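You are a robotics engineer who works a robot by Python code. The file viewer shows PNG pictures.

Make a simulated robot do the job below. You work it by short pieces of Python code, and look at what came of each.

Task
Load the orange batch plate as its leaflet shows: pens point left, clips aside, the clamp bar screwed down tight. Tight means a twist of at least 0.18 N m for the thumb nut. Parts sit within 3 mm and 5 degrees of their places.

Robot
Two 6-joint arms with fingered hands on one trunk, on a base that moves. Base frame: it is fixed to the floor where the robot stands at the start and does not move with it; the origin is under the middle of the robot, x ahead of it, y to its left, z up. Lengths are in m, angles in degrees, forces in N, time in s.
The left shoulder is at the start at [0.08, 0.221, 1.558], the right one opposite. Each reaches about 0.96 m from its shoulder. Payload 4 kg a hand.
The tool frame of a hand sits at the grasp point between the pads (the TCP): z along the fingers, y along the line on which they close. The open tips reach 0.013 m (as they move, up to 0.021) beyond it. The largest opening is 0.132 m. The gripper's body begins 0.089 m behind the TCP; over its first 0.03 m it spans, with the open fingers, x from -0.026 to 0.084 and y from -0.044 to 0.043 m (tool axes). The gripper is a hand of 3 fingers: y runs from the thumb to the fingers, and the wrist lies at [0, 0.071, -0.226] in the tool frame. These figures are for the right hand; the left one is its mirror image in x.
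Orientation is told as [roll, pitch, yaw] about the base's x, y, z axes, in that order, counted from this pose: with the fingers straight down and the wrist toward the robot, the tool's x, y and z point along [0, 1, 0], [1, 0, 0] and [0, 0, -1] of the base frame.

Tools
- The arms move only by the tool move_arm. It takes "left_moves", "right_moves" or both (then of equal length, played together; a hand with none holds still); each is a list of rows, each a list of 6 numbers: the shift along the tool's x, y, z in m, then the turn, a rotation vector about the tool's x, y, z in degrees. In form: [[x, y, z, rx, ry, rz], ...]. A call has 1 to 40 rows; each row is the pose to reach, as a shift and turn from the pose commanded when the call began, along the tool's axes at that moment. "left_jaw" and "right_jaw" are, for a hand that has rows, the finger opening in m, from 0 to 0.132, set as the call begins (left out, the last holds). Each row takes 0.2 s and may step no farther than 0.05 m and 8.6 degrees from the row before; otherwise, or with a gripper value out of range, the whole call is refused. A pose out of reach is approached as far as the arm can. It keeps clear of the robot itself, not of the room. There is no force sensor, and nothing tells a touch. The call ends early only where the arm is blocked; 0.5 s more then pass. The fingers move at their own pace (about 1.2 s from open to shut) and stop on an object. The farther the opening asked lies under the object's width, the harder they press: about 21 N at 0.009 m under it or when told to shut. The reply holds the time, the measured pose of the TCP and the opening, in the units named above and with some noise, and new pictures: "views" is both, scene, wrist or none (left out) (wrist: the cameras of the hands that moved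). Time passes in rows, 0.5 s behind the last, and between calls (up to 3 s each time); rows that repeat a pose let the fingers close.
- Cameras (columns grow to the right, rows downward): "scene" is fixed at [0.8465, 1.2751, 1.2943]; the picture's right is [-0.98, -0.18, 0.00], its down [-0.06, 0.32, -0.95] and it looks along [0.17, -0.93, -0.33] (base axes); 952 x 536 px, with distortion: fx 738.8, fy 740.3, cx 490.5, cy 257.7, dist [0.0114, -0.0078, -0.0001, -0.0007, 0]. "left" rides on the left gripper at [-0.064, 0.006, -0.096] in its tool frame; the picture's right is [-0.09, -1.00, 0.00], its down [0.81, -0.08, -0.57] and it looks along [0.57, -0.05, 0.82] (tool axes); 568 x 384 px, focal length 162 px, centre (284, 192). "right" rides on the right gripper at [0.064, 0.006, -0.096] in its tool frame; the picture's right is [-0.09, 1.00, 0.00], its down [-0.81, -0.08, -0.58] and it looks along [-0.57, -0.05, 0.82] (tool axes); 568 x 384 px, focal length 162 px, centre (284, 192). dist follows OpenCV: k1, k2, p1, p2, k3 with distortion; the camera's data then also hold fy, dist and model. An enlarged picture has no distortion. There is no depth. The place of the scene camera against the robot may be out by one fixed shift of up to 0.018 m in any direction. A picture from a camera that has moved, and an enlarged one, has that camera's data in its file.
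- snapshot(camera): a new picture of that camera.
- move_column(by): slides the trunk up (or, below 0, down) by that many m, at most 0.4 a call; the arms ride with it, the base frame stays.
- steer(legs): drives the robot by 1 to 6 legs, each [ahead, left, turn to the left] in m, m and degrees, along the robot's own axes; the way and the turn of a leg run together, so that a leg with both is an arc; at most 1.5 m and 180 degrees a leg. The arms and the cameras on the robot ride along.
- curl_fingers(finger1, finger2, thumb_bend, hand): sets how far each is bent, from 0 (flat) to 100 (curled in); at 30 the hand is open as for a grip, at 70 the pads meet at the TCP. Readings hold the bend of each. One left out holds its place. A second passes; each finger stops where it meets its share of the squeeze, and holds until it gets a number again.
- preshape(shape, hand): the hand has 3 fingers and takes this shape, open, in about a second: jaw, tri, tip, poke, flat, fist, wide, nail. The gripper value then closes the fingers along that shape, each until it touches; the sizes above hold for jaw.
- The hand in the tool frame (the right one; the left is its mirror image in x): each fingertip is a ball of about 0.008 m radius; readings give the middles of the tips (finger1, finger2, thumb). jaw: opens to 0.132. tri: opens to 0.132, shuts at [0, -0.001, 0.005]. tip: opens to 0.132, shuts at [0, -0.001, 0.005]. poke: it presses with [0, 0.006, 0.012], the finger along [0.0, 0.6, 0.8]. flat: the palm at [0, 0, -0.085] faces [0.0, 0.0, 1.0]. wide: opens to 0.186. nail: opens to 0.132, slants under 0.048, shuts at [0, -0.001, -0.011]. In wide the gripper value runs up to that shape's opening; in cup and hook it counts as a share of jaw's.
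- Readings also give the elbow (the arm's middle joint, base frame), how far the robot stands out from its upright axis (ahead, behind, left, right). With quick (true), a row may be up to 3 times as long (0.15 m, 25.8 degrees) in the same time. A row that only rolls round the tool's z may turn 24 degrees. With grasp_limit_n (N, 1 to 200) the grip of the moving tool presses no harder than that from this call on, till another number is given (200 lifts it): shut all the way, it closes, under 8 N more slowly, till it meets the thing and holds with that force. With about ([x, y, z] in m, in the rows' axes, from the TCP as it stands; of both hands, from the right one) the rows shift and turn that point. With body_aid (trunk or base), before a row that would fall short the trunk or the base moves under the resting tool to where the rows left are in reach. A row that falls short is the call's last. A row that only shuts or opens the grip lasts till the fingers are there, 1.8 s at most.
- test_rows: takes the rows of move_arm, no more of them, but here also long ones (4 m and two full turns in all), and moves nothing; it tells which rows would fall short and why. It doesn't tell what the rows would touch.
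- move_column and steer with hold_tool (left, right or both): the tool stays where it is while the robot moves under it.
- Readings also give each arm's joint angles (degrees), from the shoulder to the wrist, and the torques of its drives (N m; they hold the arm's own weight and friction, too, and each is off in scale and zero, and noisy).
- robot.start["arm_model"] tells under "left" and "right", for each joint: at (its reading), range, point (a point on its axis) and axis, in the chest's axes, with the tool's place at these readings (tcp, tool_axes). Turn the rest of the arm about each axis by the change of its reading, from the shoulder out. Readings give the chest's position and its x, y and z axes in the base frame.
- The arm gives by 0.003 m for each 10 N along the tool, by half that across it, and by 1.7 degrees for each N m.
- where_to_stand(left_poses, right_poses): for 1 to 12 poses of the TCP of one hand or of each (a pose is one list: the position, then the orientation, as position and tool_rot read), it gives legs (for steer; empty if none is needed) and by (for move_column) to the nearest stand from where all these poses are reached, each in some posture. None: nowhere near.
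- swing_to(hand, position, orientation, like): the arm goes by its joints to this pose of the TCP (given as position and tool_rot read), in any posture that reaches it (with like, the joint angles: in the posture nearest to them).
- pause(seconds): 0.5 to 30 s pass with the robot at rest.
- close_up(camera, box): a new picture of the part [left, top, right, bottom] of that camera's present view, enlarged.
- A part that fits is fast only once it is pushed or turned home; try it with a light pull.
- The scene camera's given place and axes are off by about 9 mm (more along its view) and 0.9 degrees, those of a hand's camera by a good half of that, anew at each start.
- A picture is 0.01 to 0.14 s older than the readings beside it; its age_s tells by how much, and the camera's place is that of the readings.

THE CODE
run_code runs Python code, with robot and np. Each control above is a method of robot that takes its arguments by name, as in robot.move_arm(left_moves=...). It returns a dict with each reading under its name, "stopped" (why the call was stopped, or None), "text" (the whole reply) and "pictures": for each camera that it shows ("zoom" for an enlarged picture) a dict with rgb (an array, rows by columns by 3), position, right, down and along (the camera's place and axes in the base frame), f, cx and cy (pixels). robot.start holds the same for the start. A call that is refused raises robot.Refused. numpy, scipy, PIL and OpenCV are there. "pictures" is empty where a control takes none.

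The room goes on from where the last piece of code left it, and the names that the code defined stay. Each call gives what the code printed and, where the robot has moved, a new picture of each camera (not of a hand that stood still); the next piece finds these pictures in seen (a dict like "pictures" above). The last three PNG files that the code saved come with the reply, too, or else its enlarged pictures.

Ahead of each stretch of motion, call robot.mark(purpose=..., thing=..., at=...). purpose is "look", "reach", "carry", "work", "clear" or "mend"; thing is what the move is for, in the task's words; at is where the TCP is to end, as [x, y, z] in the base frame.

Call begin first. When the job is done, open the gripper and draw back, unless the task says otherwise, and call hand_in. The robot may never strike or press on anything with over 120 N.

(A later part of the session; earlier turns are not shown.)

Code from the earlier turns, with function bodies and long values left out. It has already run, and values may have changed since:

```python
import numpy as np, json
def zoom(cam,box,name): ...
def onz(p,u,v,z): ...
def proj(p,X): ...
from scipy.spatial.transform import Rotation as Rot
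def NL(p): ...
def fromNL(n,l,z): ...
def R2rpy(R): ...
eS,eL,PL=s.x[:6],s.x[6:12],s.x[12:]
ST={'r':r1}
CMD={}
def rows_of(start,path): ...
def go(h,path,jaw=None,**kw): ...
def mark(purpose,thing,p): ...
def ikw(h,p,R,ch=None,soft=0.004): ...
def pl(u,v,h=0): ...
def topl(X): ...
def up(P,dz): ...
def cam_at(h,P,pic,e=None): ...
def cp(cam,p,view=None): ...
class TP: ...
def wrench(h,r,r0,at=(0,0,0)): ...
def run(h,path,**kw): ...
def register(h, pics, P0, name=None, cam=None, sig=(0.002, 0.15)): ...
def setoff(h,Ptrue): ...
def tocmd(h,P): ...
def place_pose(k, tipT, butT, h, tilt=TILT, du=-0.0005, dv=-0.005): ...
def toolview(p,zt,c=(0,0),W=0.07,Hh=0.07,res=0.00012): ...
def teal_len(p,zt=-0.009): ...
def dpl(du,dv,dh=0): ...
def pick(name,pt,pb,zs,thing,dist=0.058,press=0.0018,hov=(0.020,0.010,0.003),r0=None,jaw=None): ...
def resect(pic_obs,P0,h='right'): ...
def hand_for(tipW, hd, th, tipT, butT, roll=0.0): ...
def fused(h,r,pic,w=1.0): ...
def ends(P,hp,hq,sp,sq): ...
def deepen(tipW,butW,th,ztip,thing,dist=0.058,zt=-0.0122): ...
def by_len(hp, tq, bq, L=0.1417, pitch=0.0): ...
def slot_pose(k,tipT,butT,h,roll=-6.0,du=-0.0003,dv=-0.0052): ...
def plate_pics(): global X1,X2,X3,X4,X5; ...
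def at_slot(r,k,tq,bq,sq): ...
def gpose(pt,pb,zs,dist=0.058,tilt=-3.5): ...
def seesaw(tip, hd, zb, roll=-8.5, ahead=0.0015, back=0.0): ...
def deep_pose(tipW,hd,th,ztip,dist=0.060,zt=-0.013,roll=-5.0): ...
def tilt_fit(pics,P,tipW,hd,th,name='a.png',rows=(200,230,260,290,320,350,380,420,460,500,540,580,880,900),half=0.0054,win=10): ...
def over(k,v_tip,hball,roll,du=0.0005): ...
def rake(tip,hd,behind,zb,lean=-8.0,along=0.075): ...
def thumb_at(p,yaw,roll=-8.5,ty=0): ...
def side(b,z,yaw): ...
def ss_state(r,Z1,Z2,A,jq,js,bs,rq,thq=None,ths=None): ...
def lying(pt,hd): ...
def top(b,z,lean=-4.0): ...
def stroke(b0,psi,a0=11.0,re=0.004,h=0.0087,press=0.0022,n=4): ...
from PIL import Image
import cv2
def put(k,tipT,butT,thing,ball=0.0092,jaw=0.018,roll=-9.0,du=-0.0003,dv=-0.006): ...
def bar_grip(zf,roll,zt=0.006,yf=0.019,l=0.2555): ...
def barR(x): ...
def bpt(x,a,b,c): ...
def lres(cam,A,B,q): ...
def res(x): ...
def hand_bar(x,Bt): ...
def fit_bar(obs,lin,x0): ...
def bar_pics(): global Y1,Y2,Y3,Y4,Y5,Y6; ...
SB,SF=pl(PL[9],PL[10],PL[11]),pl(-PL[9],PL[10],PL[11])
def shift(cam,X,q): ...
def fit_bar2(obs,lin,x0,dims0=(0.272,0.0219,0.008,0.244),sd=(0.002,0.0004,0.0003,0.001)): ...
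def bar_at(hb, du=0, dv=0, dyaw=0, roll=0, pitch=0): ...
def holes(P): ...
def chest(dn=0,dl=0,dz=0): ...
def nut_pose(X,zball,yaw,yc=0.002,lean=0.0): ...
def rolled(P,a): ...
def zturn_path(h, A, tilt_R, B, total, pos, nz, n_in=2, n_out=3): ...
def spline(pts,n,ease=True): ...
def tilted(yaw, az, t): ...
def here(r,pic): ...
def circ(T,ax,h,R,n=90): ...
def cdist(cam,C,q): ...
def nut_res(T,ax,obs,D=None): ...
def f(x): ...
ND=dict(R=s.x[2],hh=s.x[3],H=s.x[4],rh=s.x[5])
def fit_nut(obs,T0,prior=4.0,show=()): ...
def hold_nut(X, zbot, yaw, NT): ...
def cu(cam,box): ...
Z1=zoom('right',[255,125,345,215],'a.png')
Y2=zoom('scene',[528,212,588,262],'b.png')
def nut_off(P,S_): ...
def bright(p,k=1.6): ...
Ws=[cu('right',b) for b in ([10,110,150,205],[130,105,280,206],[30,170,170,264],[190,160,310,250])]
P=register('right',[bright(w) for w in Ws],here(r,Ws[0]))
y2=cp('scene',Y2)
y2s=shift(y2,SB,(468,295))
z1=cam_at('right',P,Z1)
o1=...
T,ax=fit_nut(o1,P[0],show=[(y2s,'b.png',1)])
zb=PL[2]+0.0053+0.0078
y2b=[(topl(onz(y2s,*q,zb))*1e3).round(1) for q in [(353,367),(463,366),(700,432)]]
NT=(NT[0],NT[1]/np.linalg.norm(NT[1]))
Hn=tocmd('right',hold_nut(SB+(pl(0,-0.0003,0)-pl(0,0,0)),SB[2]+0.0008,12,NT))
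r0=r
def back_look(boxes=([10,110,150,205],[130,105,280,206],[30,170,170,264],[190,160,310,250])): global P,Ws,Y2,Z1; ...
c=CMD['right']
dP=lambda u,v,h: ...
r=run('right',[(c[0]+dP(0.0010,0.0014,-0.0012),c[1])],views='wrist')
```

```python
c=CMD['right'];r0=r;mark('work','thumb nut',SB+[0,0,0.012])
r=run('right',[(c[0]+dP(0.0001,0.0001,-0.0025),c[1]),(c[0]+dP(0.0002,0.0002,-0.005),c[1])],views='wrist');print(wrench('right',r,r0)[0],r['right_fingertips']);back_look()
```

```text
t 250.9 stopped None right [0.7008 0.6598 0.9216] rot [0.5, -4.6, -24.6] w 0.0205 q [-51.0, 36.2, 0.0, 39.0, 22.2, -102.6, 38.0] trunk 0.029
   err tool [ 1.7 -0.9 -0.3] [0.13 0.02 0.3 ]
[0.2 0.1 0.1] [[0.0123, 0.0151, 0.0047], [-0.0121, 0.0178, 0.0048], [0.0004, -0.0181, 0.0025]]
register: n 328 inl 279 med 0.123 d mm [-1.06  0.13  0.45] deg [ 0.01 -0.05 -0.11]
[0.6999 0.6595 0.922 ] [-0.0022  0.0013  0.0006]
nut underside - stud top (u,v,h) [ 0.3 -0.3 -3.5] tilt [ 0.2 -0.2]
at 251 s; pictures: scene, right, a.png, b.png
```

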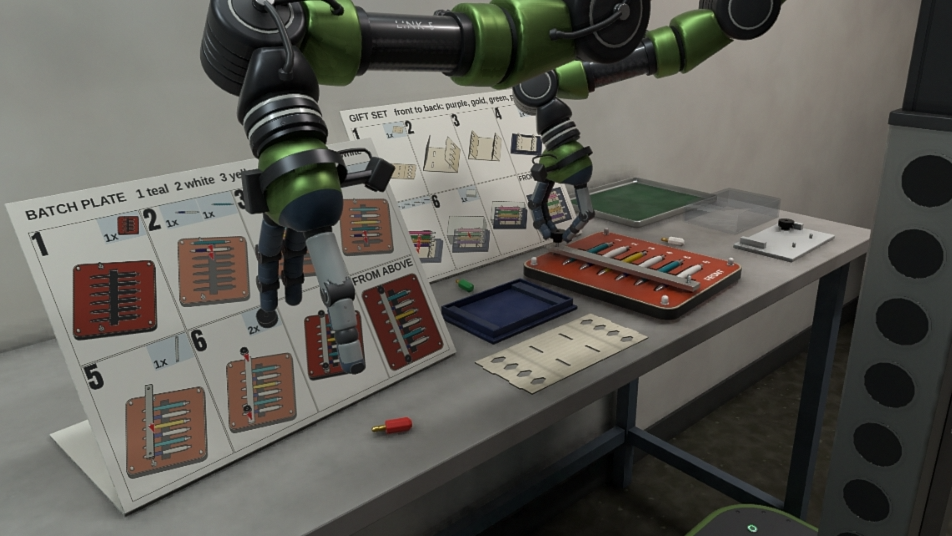

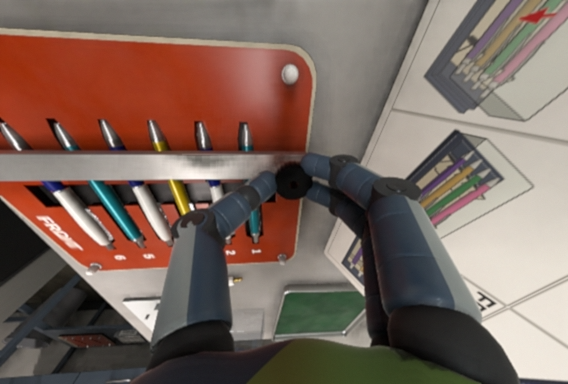

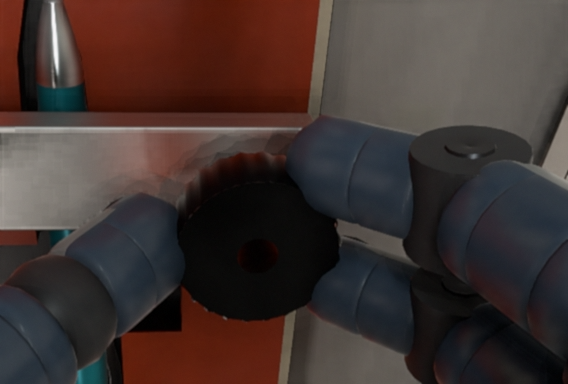

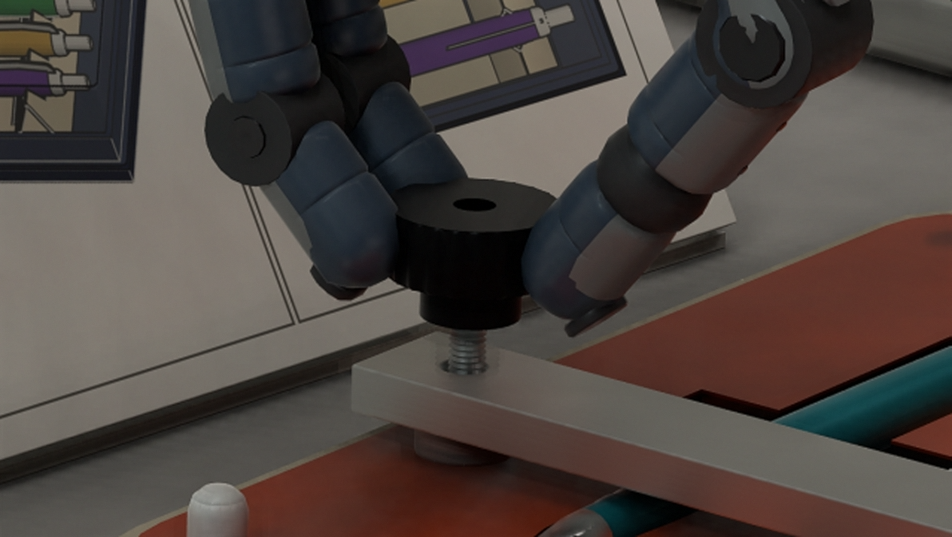

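```python
c=CMD['right']
r=run('right',[(c[0]+dP(0.0001,0.0001,-0.002),c[1]),(c[0]+dP(0.0002,0.0002,-0.004),c[1])],views='wrist');print(wrench('right',r,r0)[0],r['right_fingertips']);back_look()
```

```text
t 251.9 stopped None right [0.7007 0.6598 0.9187] rot [0.6, -4.6, -24.4] w 0.0206 q [-50.9, 36.8, 0.0, 37.1, 22.1, -101.6, 37.5] trunk 0.029
   err tool [ 1.6 -1.2 -1.4] [0.14 0.14 0.1 ]
[ 2.2 -1.1  2. ] [[0.0123, 0.0151, 0.0047], [-0.0118, 0.0157, 0.004], [0.0004, -0.0181, 0.0025]]
register: n 336 inl 292 med 0.14 d mm [-0.26  1.13 -0.8 ] deg [ 0.   -0.02 -0.04]
[0.7001 0.6602 0.9179] [-0.0022  0.0017  0.0005]
nut underside - stud top (u,v,h) [ 0.5  0.3 -7.5] tilt [ 0.2 -0.2]
at 252 s; pictures: scene, right, a.png, b.png
```

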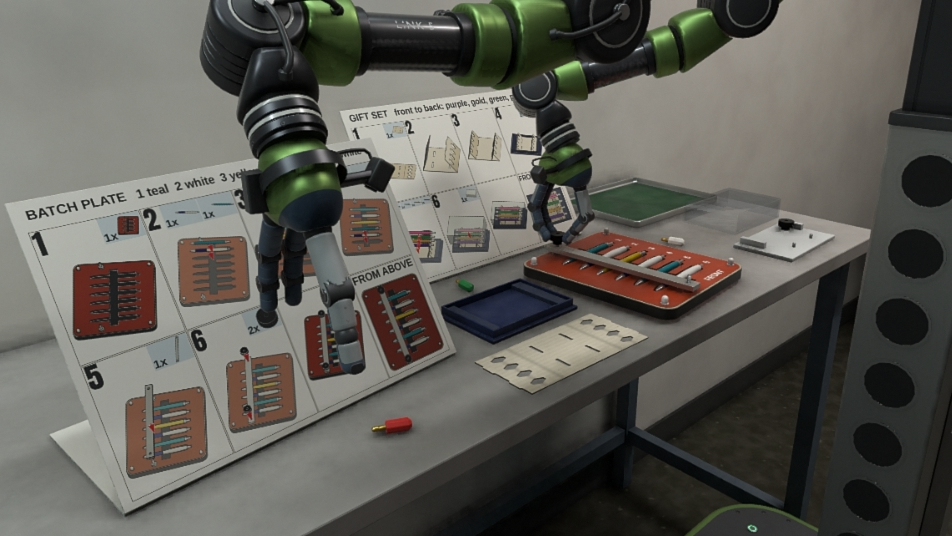

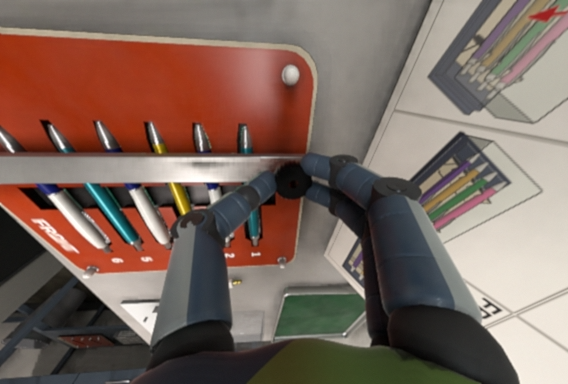

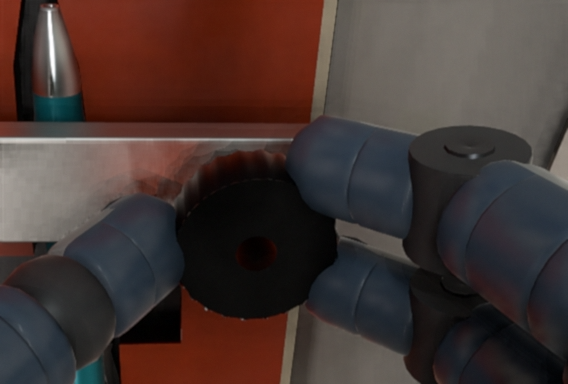

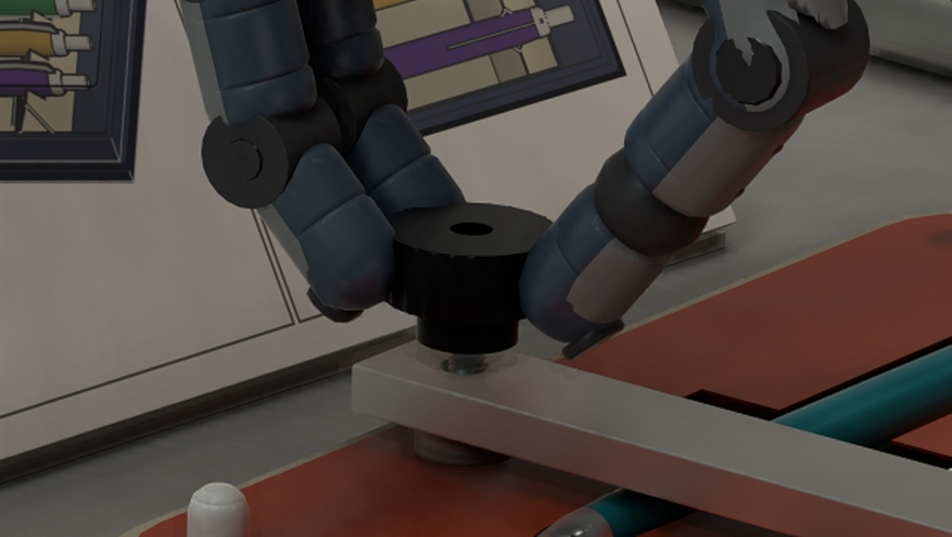

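```python
c=CMD['right'];r1_=r
r=run('right',[(c[0]+dP(0,0,-0.0025),c[1])],views='wrist');print(wrench('right',r,r0)[0],r['right_fingertips']);back_look()
```

```text
t 252.4 stopped None right [0.7007 0.6597 0.9183] rot [0.7, -4.6, -24.4] w 0.0207 q [-50.8, 37.0, 0.0, 36.8, 22.1, -101.4, 37.3] trunk 0.029
   err tool [ 1.6 -1.  -3.5] [0.14 0.24 0.1 ]
[ 2.5 -1.4 -1.4] [[0.0123, 0.0151, 0.0047], [-0.0118, 0.0157, 0.004], [0.0004, -0.0181, 0.0025]]
register: n 342 inl 301 med 0.124 d mm [-0.2   1.16 -1.11] deg [-0.02  0.02 -0.03]
[0.7002 0.6602 0.9172] [-0.0021  0.0017  0.0024]
nut underside - stud top (u,v,h) [ 0.6  0.3 -8.2] tilt [ 0.2 -0.2]
at 252 s; pictures: scene, a.png, b.png
```

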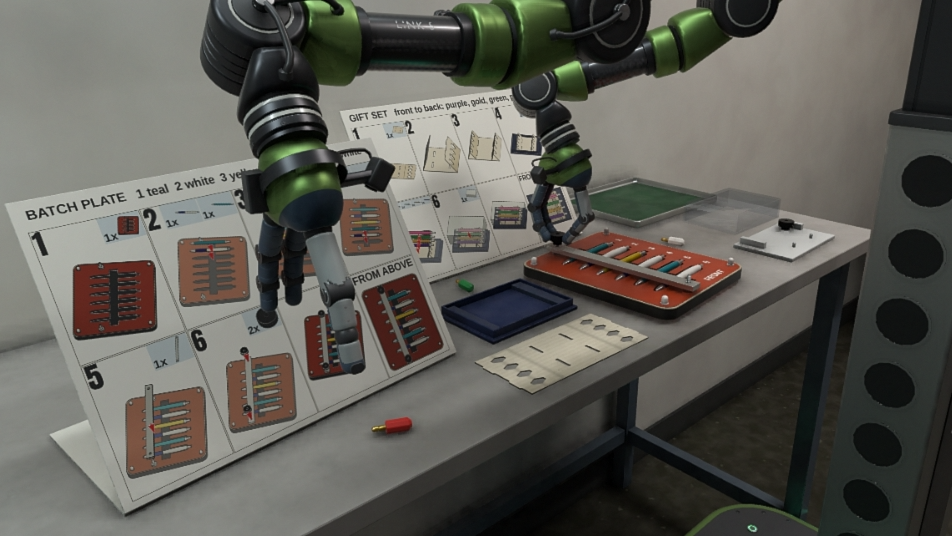

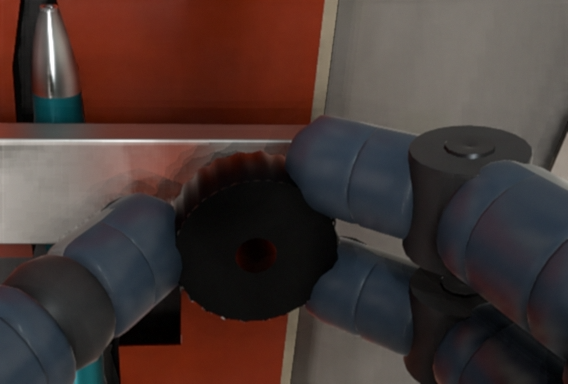

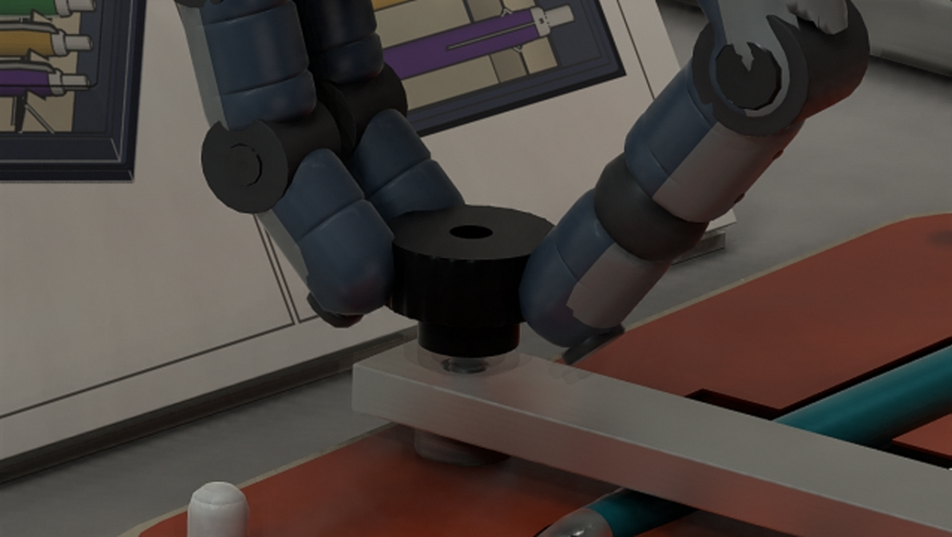

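```python
def turn_path(c,ctr,ang_,n,dz=0.0):
    o=[]
    for i in range(1,n+1):
        Rz_=Rot.from_rotvec([0,0,-ang_*i/n],degrees=True).as_matrix();p=ctr+Rz_@(c[0]-ctr);p[2]=c[0][2]+dz*i/n;o.append((p,Rz_@c[1]))
    return o
c=CMD['right'];ctrB=c[0]+c[1]@(NT[0]-NT[1]*0.006);print(NL(ctrB),NL(SB));r1_=r
path=turn_path(c,ctrB,128,6,-0.0002);print(ikw('right',*path[-1]))
try:
    r=run('right',path,views='wrist');FAST=True
except robot.Refused as e:
    print('refused',e);FAST=False
if FAST:
    print(r['right_joint torques'],r['right_fingertips']);Z1=zoom('right',[255,125,345,215],'a.png');Y2=zoom('scene',[528,212,588,262],'b.png')
```

```text
[0.7039 0.6584 0.9106] [0.7012 0.6597 0.9088]
[-53.2972  17.5891   0.      67.5165   7.9493 -50.443  165.6386]
t 254.2 stopped None right [0.7037 0.6588 0.9174] rot [0.8, -4.5, -152.2] w 0.021 q [-53.6, 17.2, 0.0, 68.6, 7.5, -50.8, 165.9] trunk 0.029
   err tool [-0.8  1.5 -2.6] [ 0.24  0.35 -0.1 ]
[-0.13, 12.61, -0.03, 6.39, -0.08, 0.09, -0.18] [[0.0116, 0.014, 0.0041], [-0.0118, 0.015, 0.0047], [-0.0003, -0.0186, 0.0028]]
at 254 s; pictures: scene, right, a.png, b.png
```

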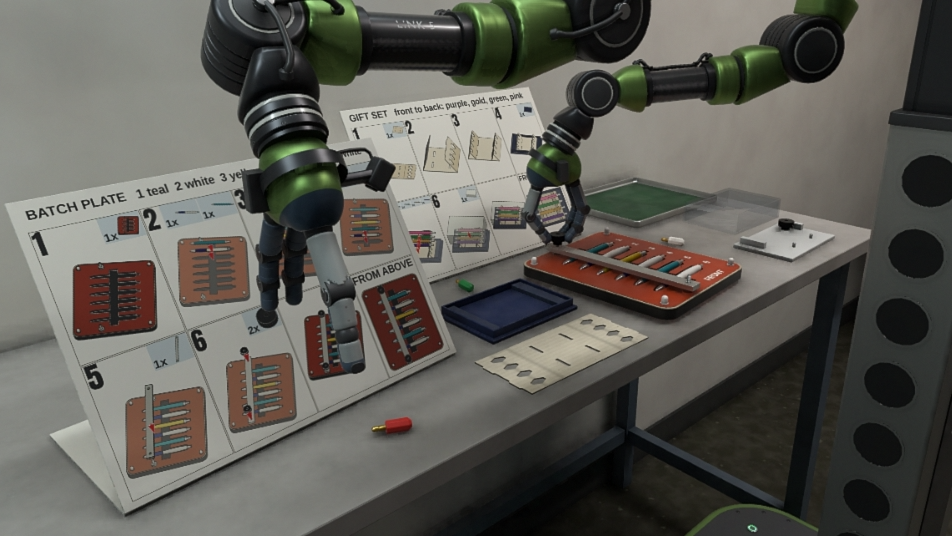

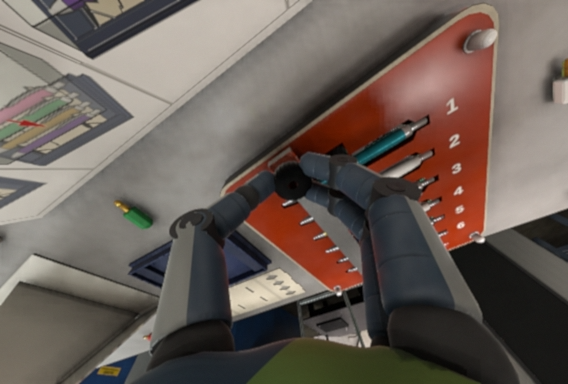

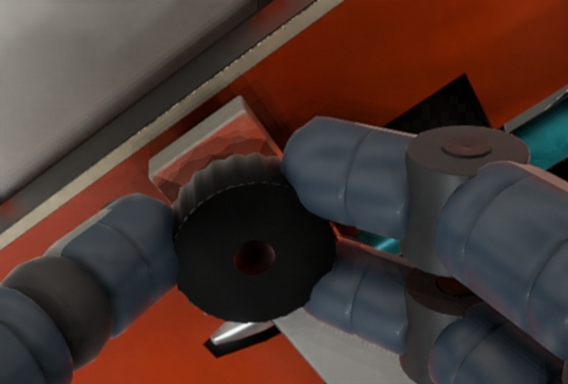

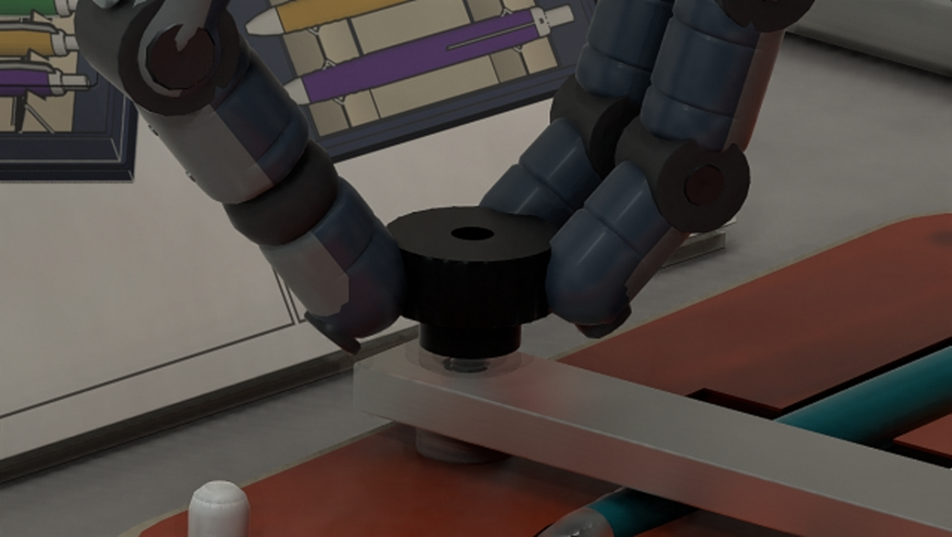

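```python
c=CMD['right'];ret=turn_path(up(c,0.0032),ctrB,-328,15)
for p_ in ret: print(R2rpy(p_[1])[2].round()+36.5,ikw('right',*p_) if ikw('right',*p_) is None else ikw('right',*p_).round())
print(robot.test_rows(right_moves=rows_of(c,[up(c,0.002)]+ret))['text'][:500])
```

```text
-93.5 [-51.  19.   0.  66.  23. -57. 137.]
-72.5 [-50.  21.   0.  63.  32. -67. 113.]
-50.5 [-49.  25.   0.  57.  36. -78.  92.]
-28.5 [-49.  29.   0.  50.  34. -88.  73.]
-6.5 [-50.  34.   0.  43.  29. -97.  54.]
15.5 [ -51.   38.    0.   35.   20. -102.   34.]
37.5 [ -53.   42.    0.   28.    9. -104.   14.]
59.5 [ -54.   43.    0.   26.   -2. -104.   -5.]
81.5 [ -56.   41.    0.   30.  -14. -103.  -24.]
102.5 [ -58.   37.    0.   37.  -24. -100.  -44.]
124.5 [-59.  32.   0.  45. -32. -93. -63.]
146.5 [-60.  28.   0.  53. -35. -84. -82.]
168.5 [ -59.   24.    0.   59.  -35.  -73. -102.]
190.5 [ -58.   20.    0.   64.  -29.  -62. -124.]
212.5 [ -57.   18.    0.   67.  -17.  -54. -150.]
every row is in reach
right fingertips at the last pose, as now bent (base frame): [[0.943, 0.1, 0.915], [0.943, 0.124, 0.914], [0.977, 0.11, 0.914]]
at 254 s; pictures: scene
```

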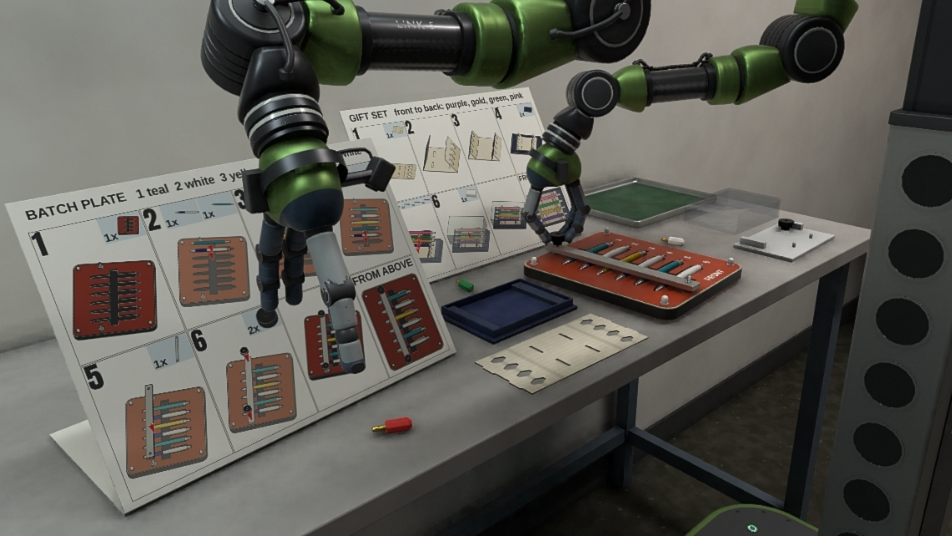

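```python
c=CMD['right'];c1=up(c,0.0025);ret=turn_path(up(c,0.0034),ctrB,-336,15)
mark('work','thumb nut',SB+[0,0,0.009])
r=run('right',[c1]+ret,jaw=0.038,views='wrist');print(r['right_joint torques'],r['right_fingertips'])
Z1=zoom('right',[255,125,345,215],'a.png');Y2=zoom('scene',[528,212,588,262],'b.png')
```

```text
t 258.0 stopped None right [0.7036 0.6594 0.9197] rot [0.5, -4.7, -176.1] w 0.0374 q [-56.1, 17.5, 0.0, 68.7, -11.8, -52.5, -160.2] trunk 0.029
   err tool [-1.4  1.3 -1.5] [ 0.04  0.06 -0.2 ]
[0.37, 14.99, -0.18, 7.83, -0.1, 0.43, -0.18] [[0.0119, 0.0267, 0.0059], [-0.0112, 0.0267, 0.0049], [0.0003, -0.0278, 0.0041]]
at 258 s; pictures: scene, right, a.png, b.png
```

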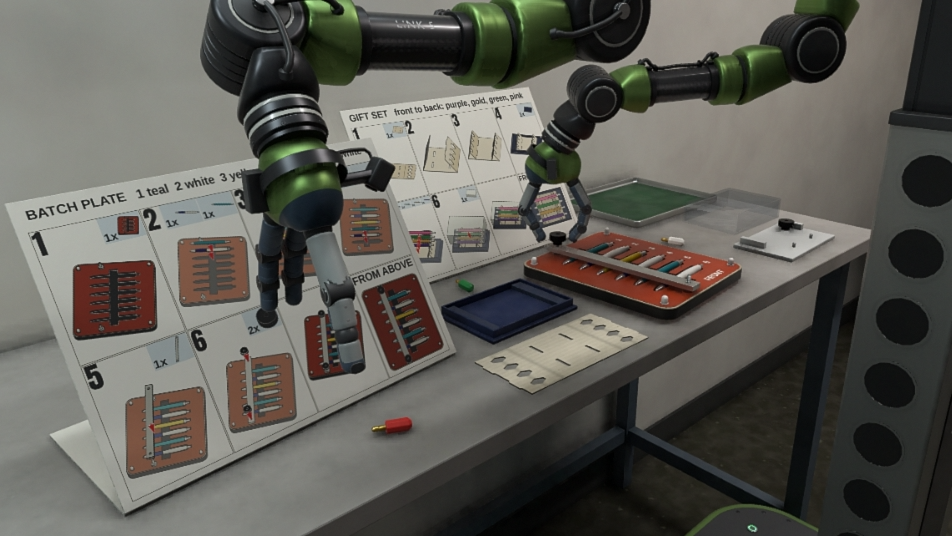

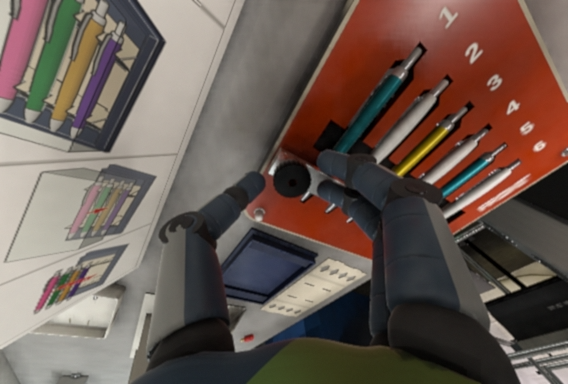

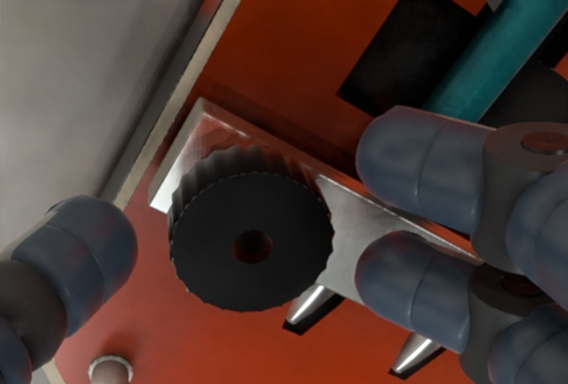

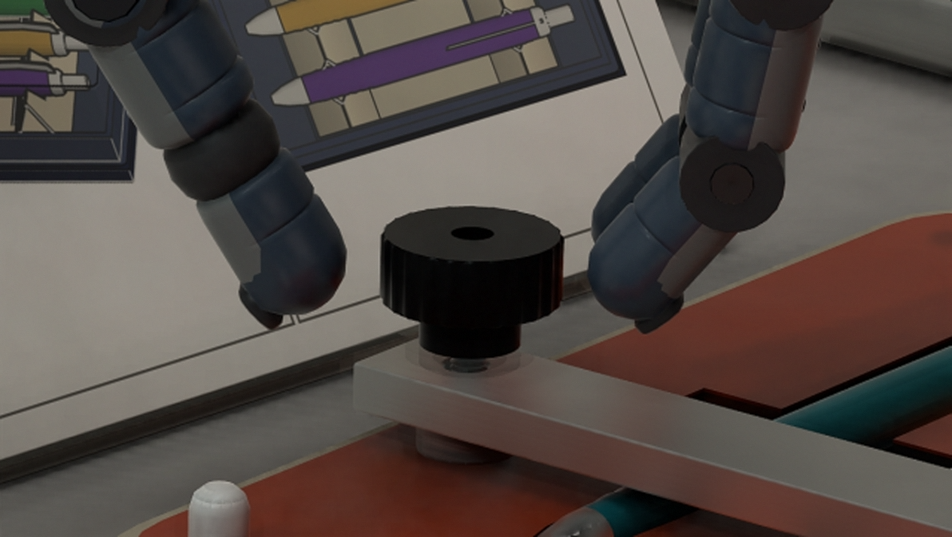

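```python
def nut_in_tool(pic,q,ztop):
    P=here(ST['r'],pic);X=onz(cam_at('right',P,pic),*q,ztop);print('nut in tool',(P[1].T@(X-P[0])*1e3).round(1),'world',NL(X));return X
nut_in_tool(Z1,(252,245),0.9186)
c=up(CMD['right'],-0.0016);fw=turn_path(c,ctrB,336,15,-0.0009);rA=r
r=run('right',[c]+fw,jaw=0.0,grasp_limit_n=8,views='wrist');print(r['right_joint torques'],r['right_fingertips'])
Z1=zoom('right',[255,125,345,215],'a.png');Y2=zoom('scene',[528,212,588,262],'b.png')
```

```text
nut in tool [0.5 0.6 0.4] world [0.7034 0.6589 0.9186]
t 261.8 stopped None right [0.7038 0.6569 0.9159] rot [0.5, -4.9, -152.2] w 0.0189 q [-53.5, 17.3, 0.0, 68.3, 7.6, -51.0, 165.9] trunk 0.029
   err tool [ 0.1  2.9 -0.1] [-0.16  0.05 -0.1 ]
[-2.63, 15.96, -0.03, 8.48, 0.95, 0.61, 0.16] [[0.0121, 0.0133, 0.0053], [-0.0123, 0.0165, 0.0052], [-0.0003, -0.0202, 0.0032]]
at 262 s; pictures: scene, right, a.png, b.png
```

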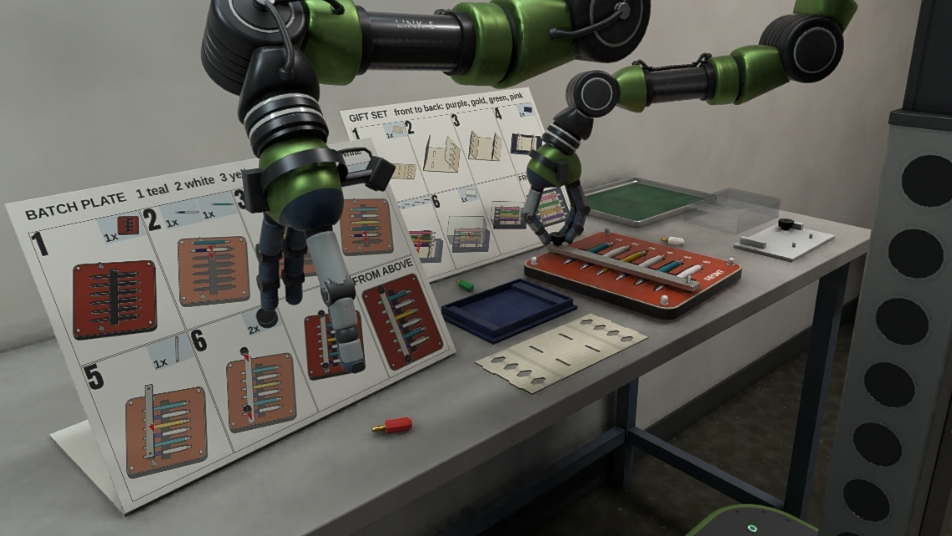

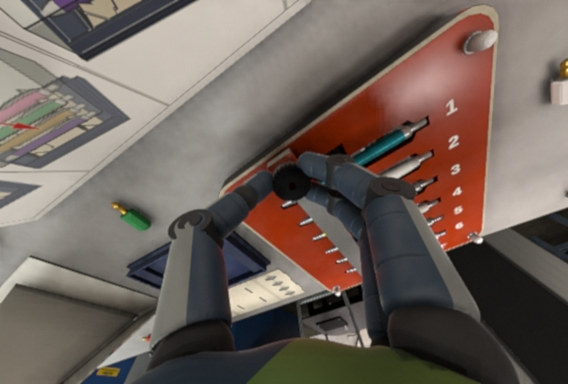

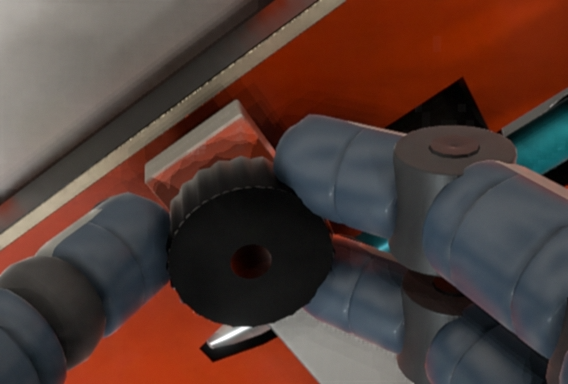

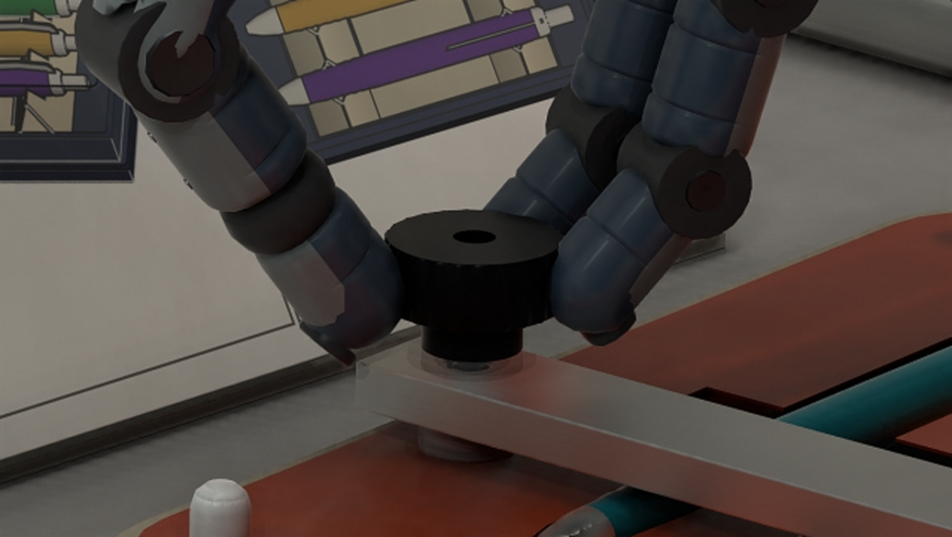

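```python
y2=cp('scene',Y2);y2s=shift(y2,SB,(468,295))
sc_=proj(y2s,SB)[1]-proj(y2s,SB+[0,0,0.001])[1];print('px per mm',sc_)
Y2b=zoom('scene',[545,228,572,250],'b.png')
im=cv2.GaussianBlur(Y2b['rgb'],(0,0),1.2).astype(float);Image.fromarray((255*np.clip(im/140,0,1)**0.7).astype(np.uint8)).save('b.png')
print(proj(cp('scene',Y2b),SB),proj(cp('scene',Y2b),SB-[0,0,0.012]),proj(cp('scene',Y2b),SB-[0,0,0.012]+fromNL(-0.0073*0.67,0.0073*0.74,0)))
```

```text
px per mm 6.060769852127237
[458.9981 272.7731] [456.1527 376.3013] [456.1811 398.1284]
at 262 s; pictures: b.png
```

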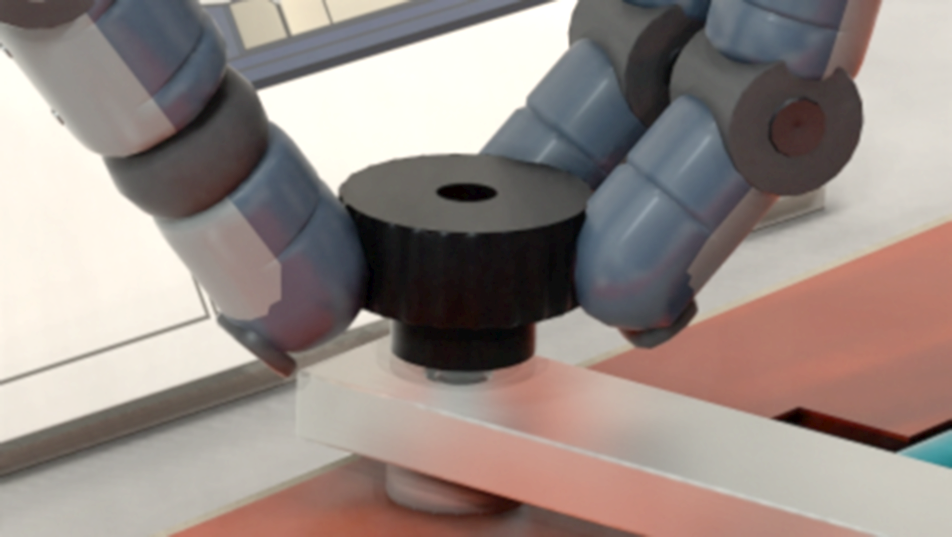

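```python
ctrB=ctrB+fromNL(0,-0.0004,0);c=CMD['right'];c=(c[0]+fromNL(0,-0.0004,0),c[1]);ret=turn_path(up(c,0.002),ctrB,-336,15)
r=run('right',[up(c,0.001)]+ret,jaw=0.037,views='wrist');print(r['right_joint torques'])
Z1=zoom('right',[255,125,345,215],'a.png');Y2=zoom('scene',[528,212,588,262],'b.png')
```

```text
t 265.6 stopped None right [0.7043 0.6594 0.9186] rot [0.6, -4.6, -176.5] w 0.0374 q [-56.2, 17.7, 0.0, 68.1, -12.3, -52.0, -159.5] trunk 0.029
   err tool [-1.2  0.4 -1. ] [0.14 0.13 0.2 ]
[0.32, 15.41, -0.22, 7.88, -0.09, 0.5, -0.21]
at 266 s; pictures: scene, right, a.png, b.png
```

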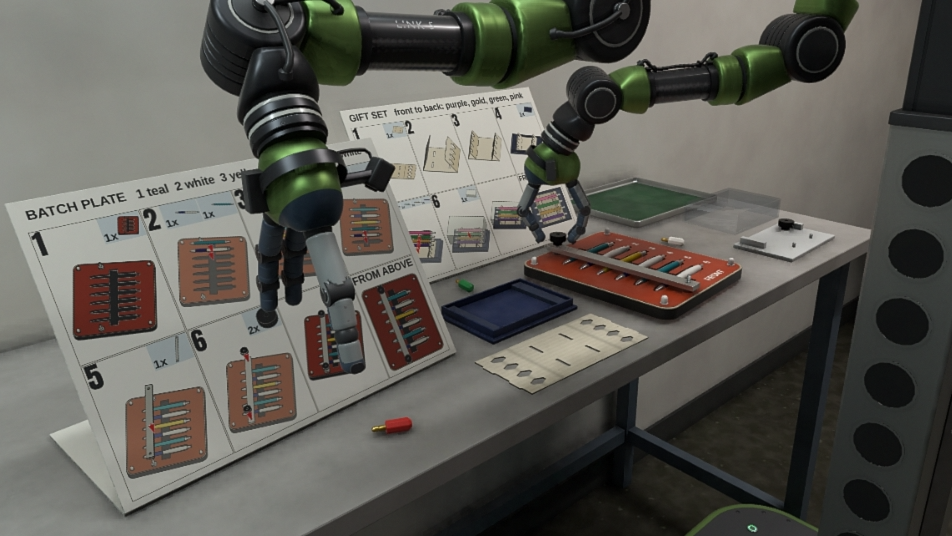

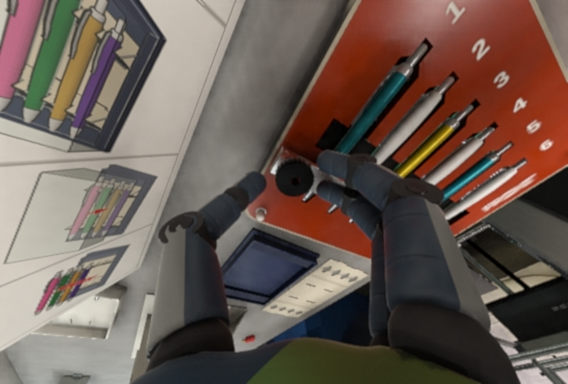

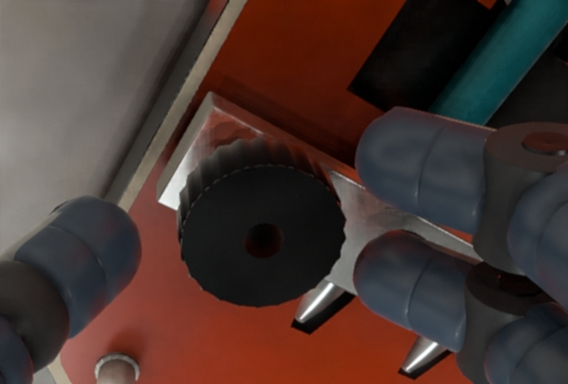

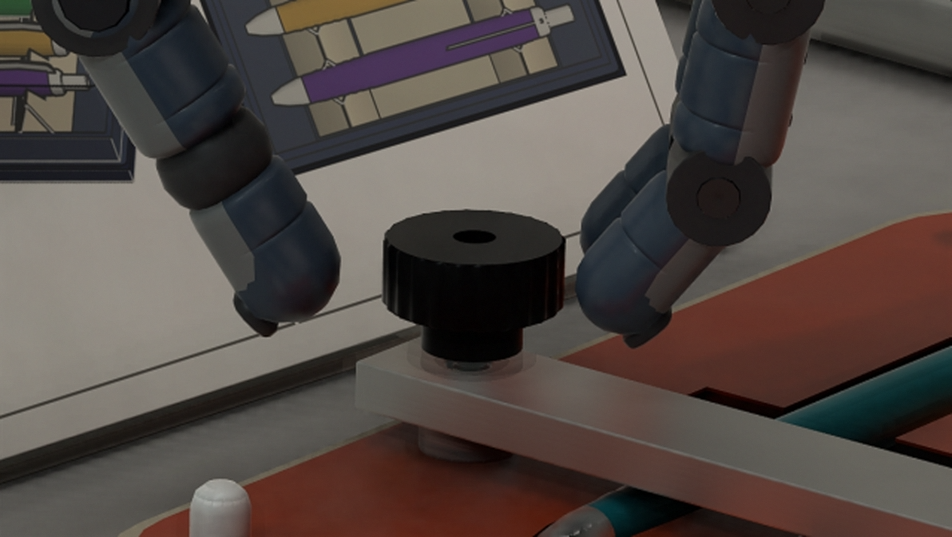

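```python
def run_down(ctr,ang_,n,drop,corr=(0,0),limit=8,dz=None):
    c=up(CMD['right'],-drop);fw=[c]+turn_path(c,ctr,ang_,n,-ang_/360*0.001 if dz is None else dz);dw=c[1]@np.array([*corr,0]);dw[2]=0
    fw=[(p+dw*max(0,1-i/(0.5*n)),R) for i,(p,R) in enumerate(fw)]
    r=run('right',fw,jaw=0.0,grasp_limit_n=limit,views='wrist');print(r['right_joint torques'],r['right_fingertips']);return r
nut_in_tool(Z1,(264,240),0.9177)
r=run_down(ctrB,336,19,0.0015,(0.0012,0.0005))
Z1=zoom('right',[255,125,345,215],'a.png');Y2=zoom('scene',[528,212,588,262],'b.png')
```

```text
nut in tool [1.5 2.6 0.1] world [0.7032 0.6575 0.9177]
t 270.2 stopped None right [0.7031 0.6572 0.9149] rot [0.2, -4.9, -152.3] w 0.0206 q [-53.4, 17.4, 0.0, 68.1, 7.9, -51.0, 165.8] trunk 0.029
   err tool [-0.8  2.5  0.4] [-0.16 -0.26 -0.  ]
[-2.01, 15.66, -0.2, 7.9, 0.74, 0.67, 0.16] [[0.0121, 0.0139, 0.0051], [-0.012, 0.0163, 0.0049], [0.0002, -0.02, 0.0025]]
at 270 s; pictures: scene, right, a.png, b.png
```

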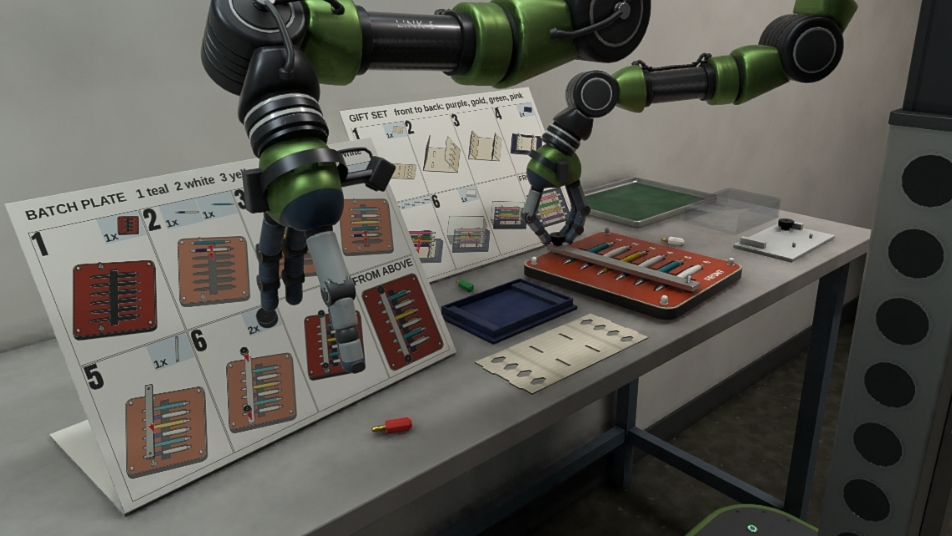

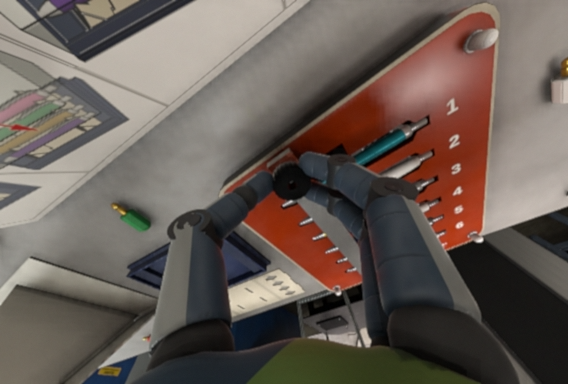

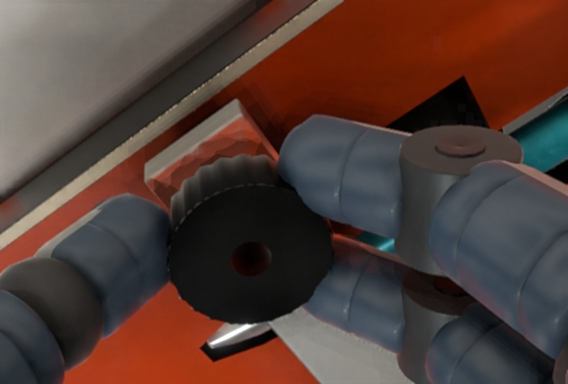

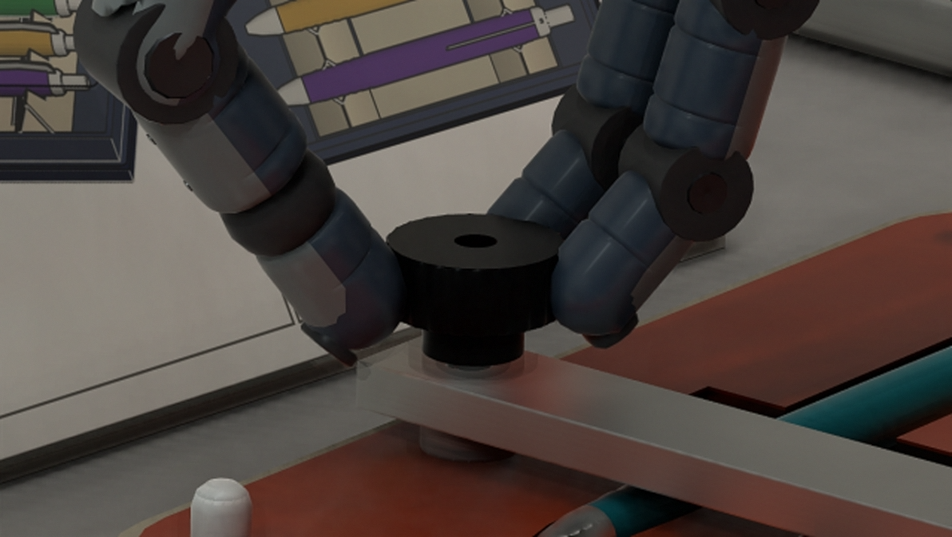

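```python
rL=r;c=CMD['right'];c1=up(c,0.001)
r=go('right',[c1],jaw=0.037);rF=r;print(r['right_joint torques'],'load was',wrench('right',rL,rF))
ret=turn_path(up(c,0.002),ctrB,-336,15)
r=run('right',ret,views='wrist')
Z1=zoom('right',[255,125,345,215],'a.png');Y2=zoom('scene',[528,212,588,262],'b.png')
```

```text
t 271.1 stopped None right [0.7025 0.6607 0.9167] rot [0.3, -4.7, -152.3] w 0.0339 q [-53.5, 17.3, 0.0, 68.4, 7.8, -51.0, 165.9] trunk 0.029
   err tool [-2.8 -0.2 -0.6] [ 0.04 -0.16  0.  ]
[-0.51, 15.15, 0.18, 7.5, 0.11, 0.35, -0.15] load was (array([ 2.6,  2.1, -0.3]), array([-0.2,  0.6, -0.5,  0.7, -0.3, -1.9]), array([ 2.94,  0.82,  0.23, -0.25, -0.11, -0.15]))
t 274.8 stopped None right [0.7041 0.6591 0.9181] rot [0.6, -4.7, -176.5] w 0.0392 q [-56.1, 17.7, 0.0, 68.2, -12.1, -52.1, -159.8] trunk 0.029
   err tool [-1.2  0.7 -0.9] [0.04 0.13 0.2 ]
at 275 s; pictures: scene, right, a.png, b.png
```

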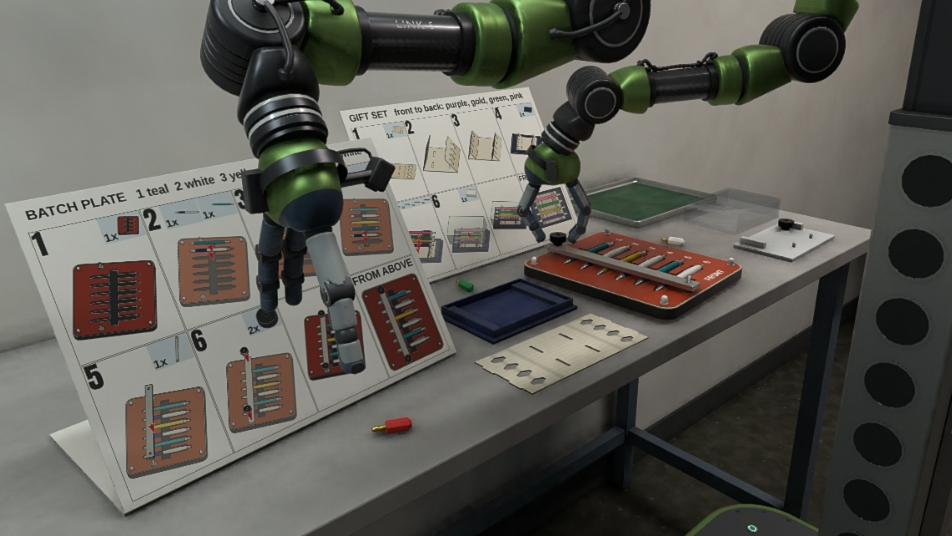

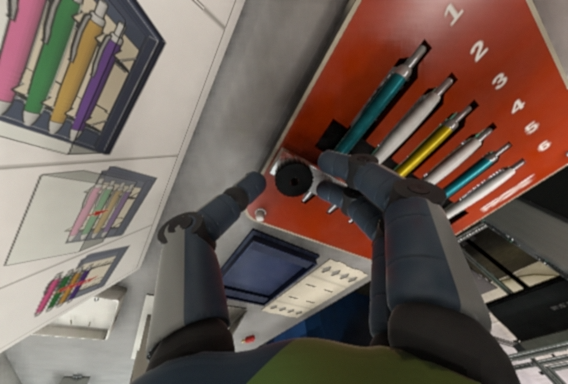

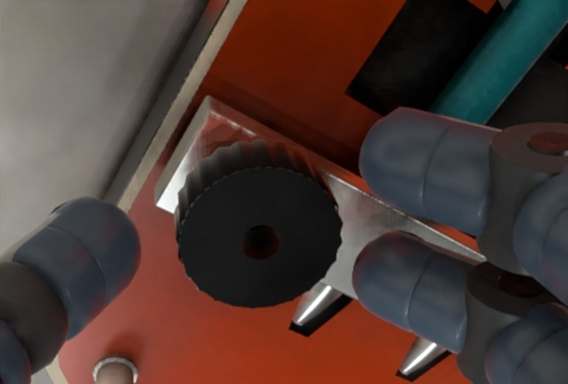

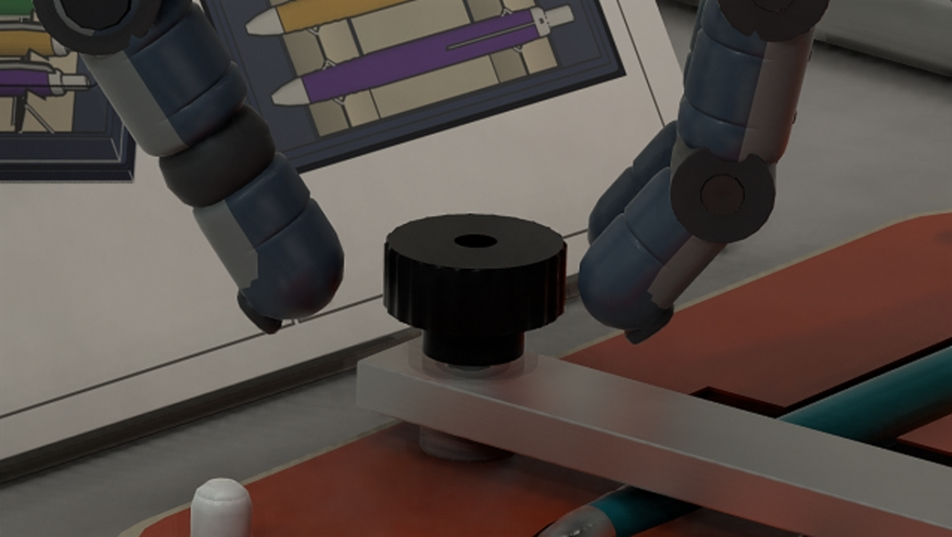

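```python
sft=fromNL(0.0003,-0.0012,0);ctrB=ctrB+sft
def run_down(ctr,ang_,n,drop,sft=np.zeros(3),limit=8,dz=None):
    c=up(CMD['right'],-drop);c=(c[0]+sft,c[1]);fw=[c]+turn_path(c,ctr,ang_,n,-ang_/360*0.001 if dz is None else dz)
    r=run('right',fw,jaw=0.0,grasp_limit_n=limit,views='wrist');print(r['right_joint torques'],r['right_fingertips']);return r
r=run_down(ctrB,336,18,0.0021,sft);print('load',wrench('right',r,rF)[2])
Z1=zoom('right',[255,125,345,215],'a.png');Y2=zoom('scene',[528,212,588,262],'b.png')
```

```text
t 279.3 stopped None right [0.703  0.6564 0.9137] rot [0.3, -5.1, -152.5] w 0.019 q [-53.5, 17.2, 0.0, 68.2, 7.4, -51.0, 166.2] trunk 0.029
   err tool [-1.3  2.3  0.6] [-0.36 -0.17  0.2 ]
[-1.72, 16.7, -0.11, 8.85, 0.63, 0.58, 0.14] [[0.0124, 0.0149, 0.0052], [-0.0118, 0.0172, 0.0057], [-0.0001, -0.02, 0.0042]]
load [ 2.64 -0.71  3.45 -0.24 -0.13 -0.17]
at 279 s; pictures: scene, right, a.png, b.png
```

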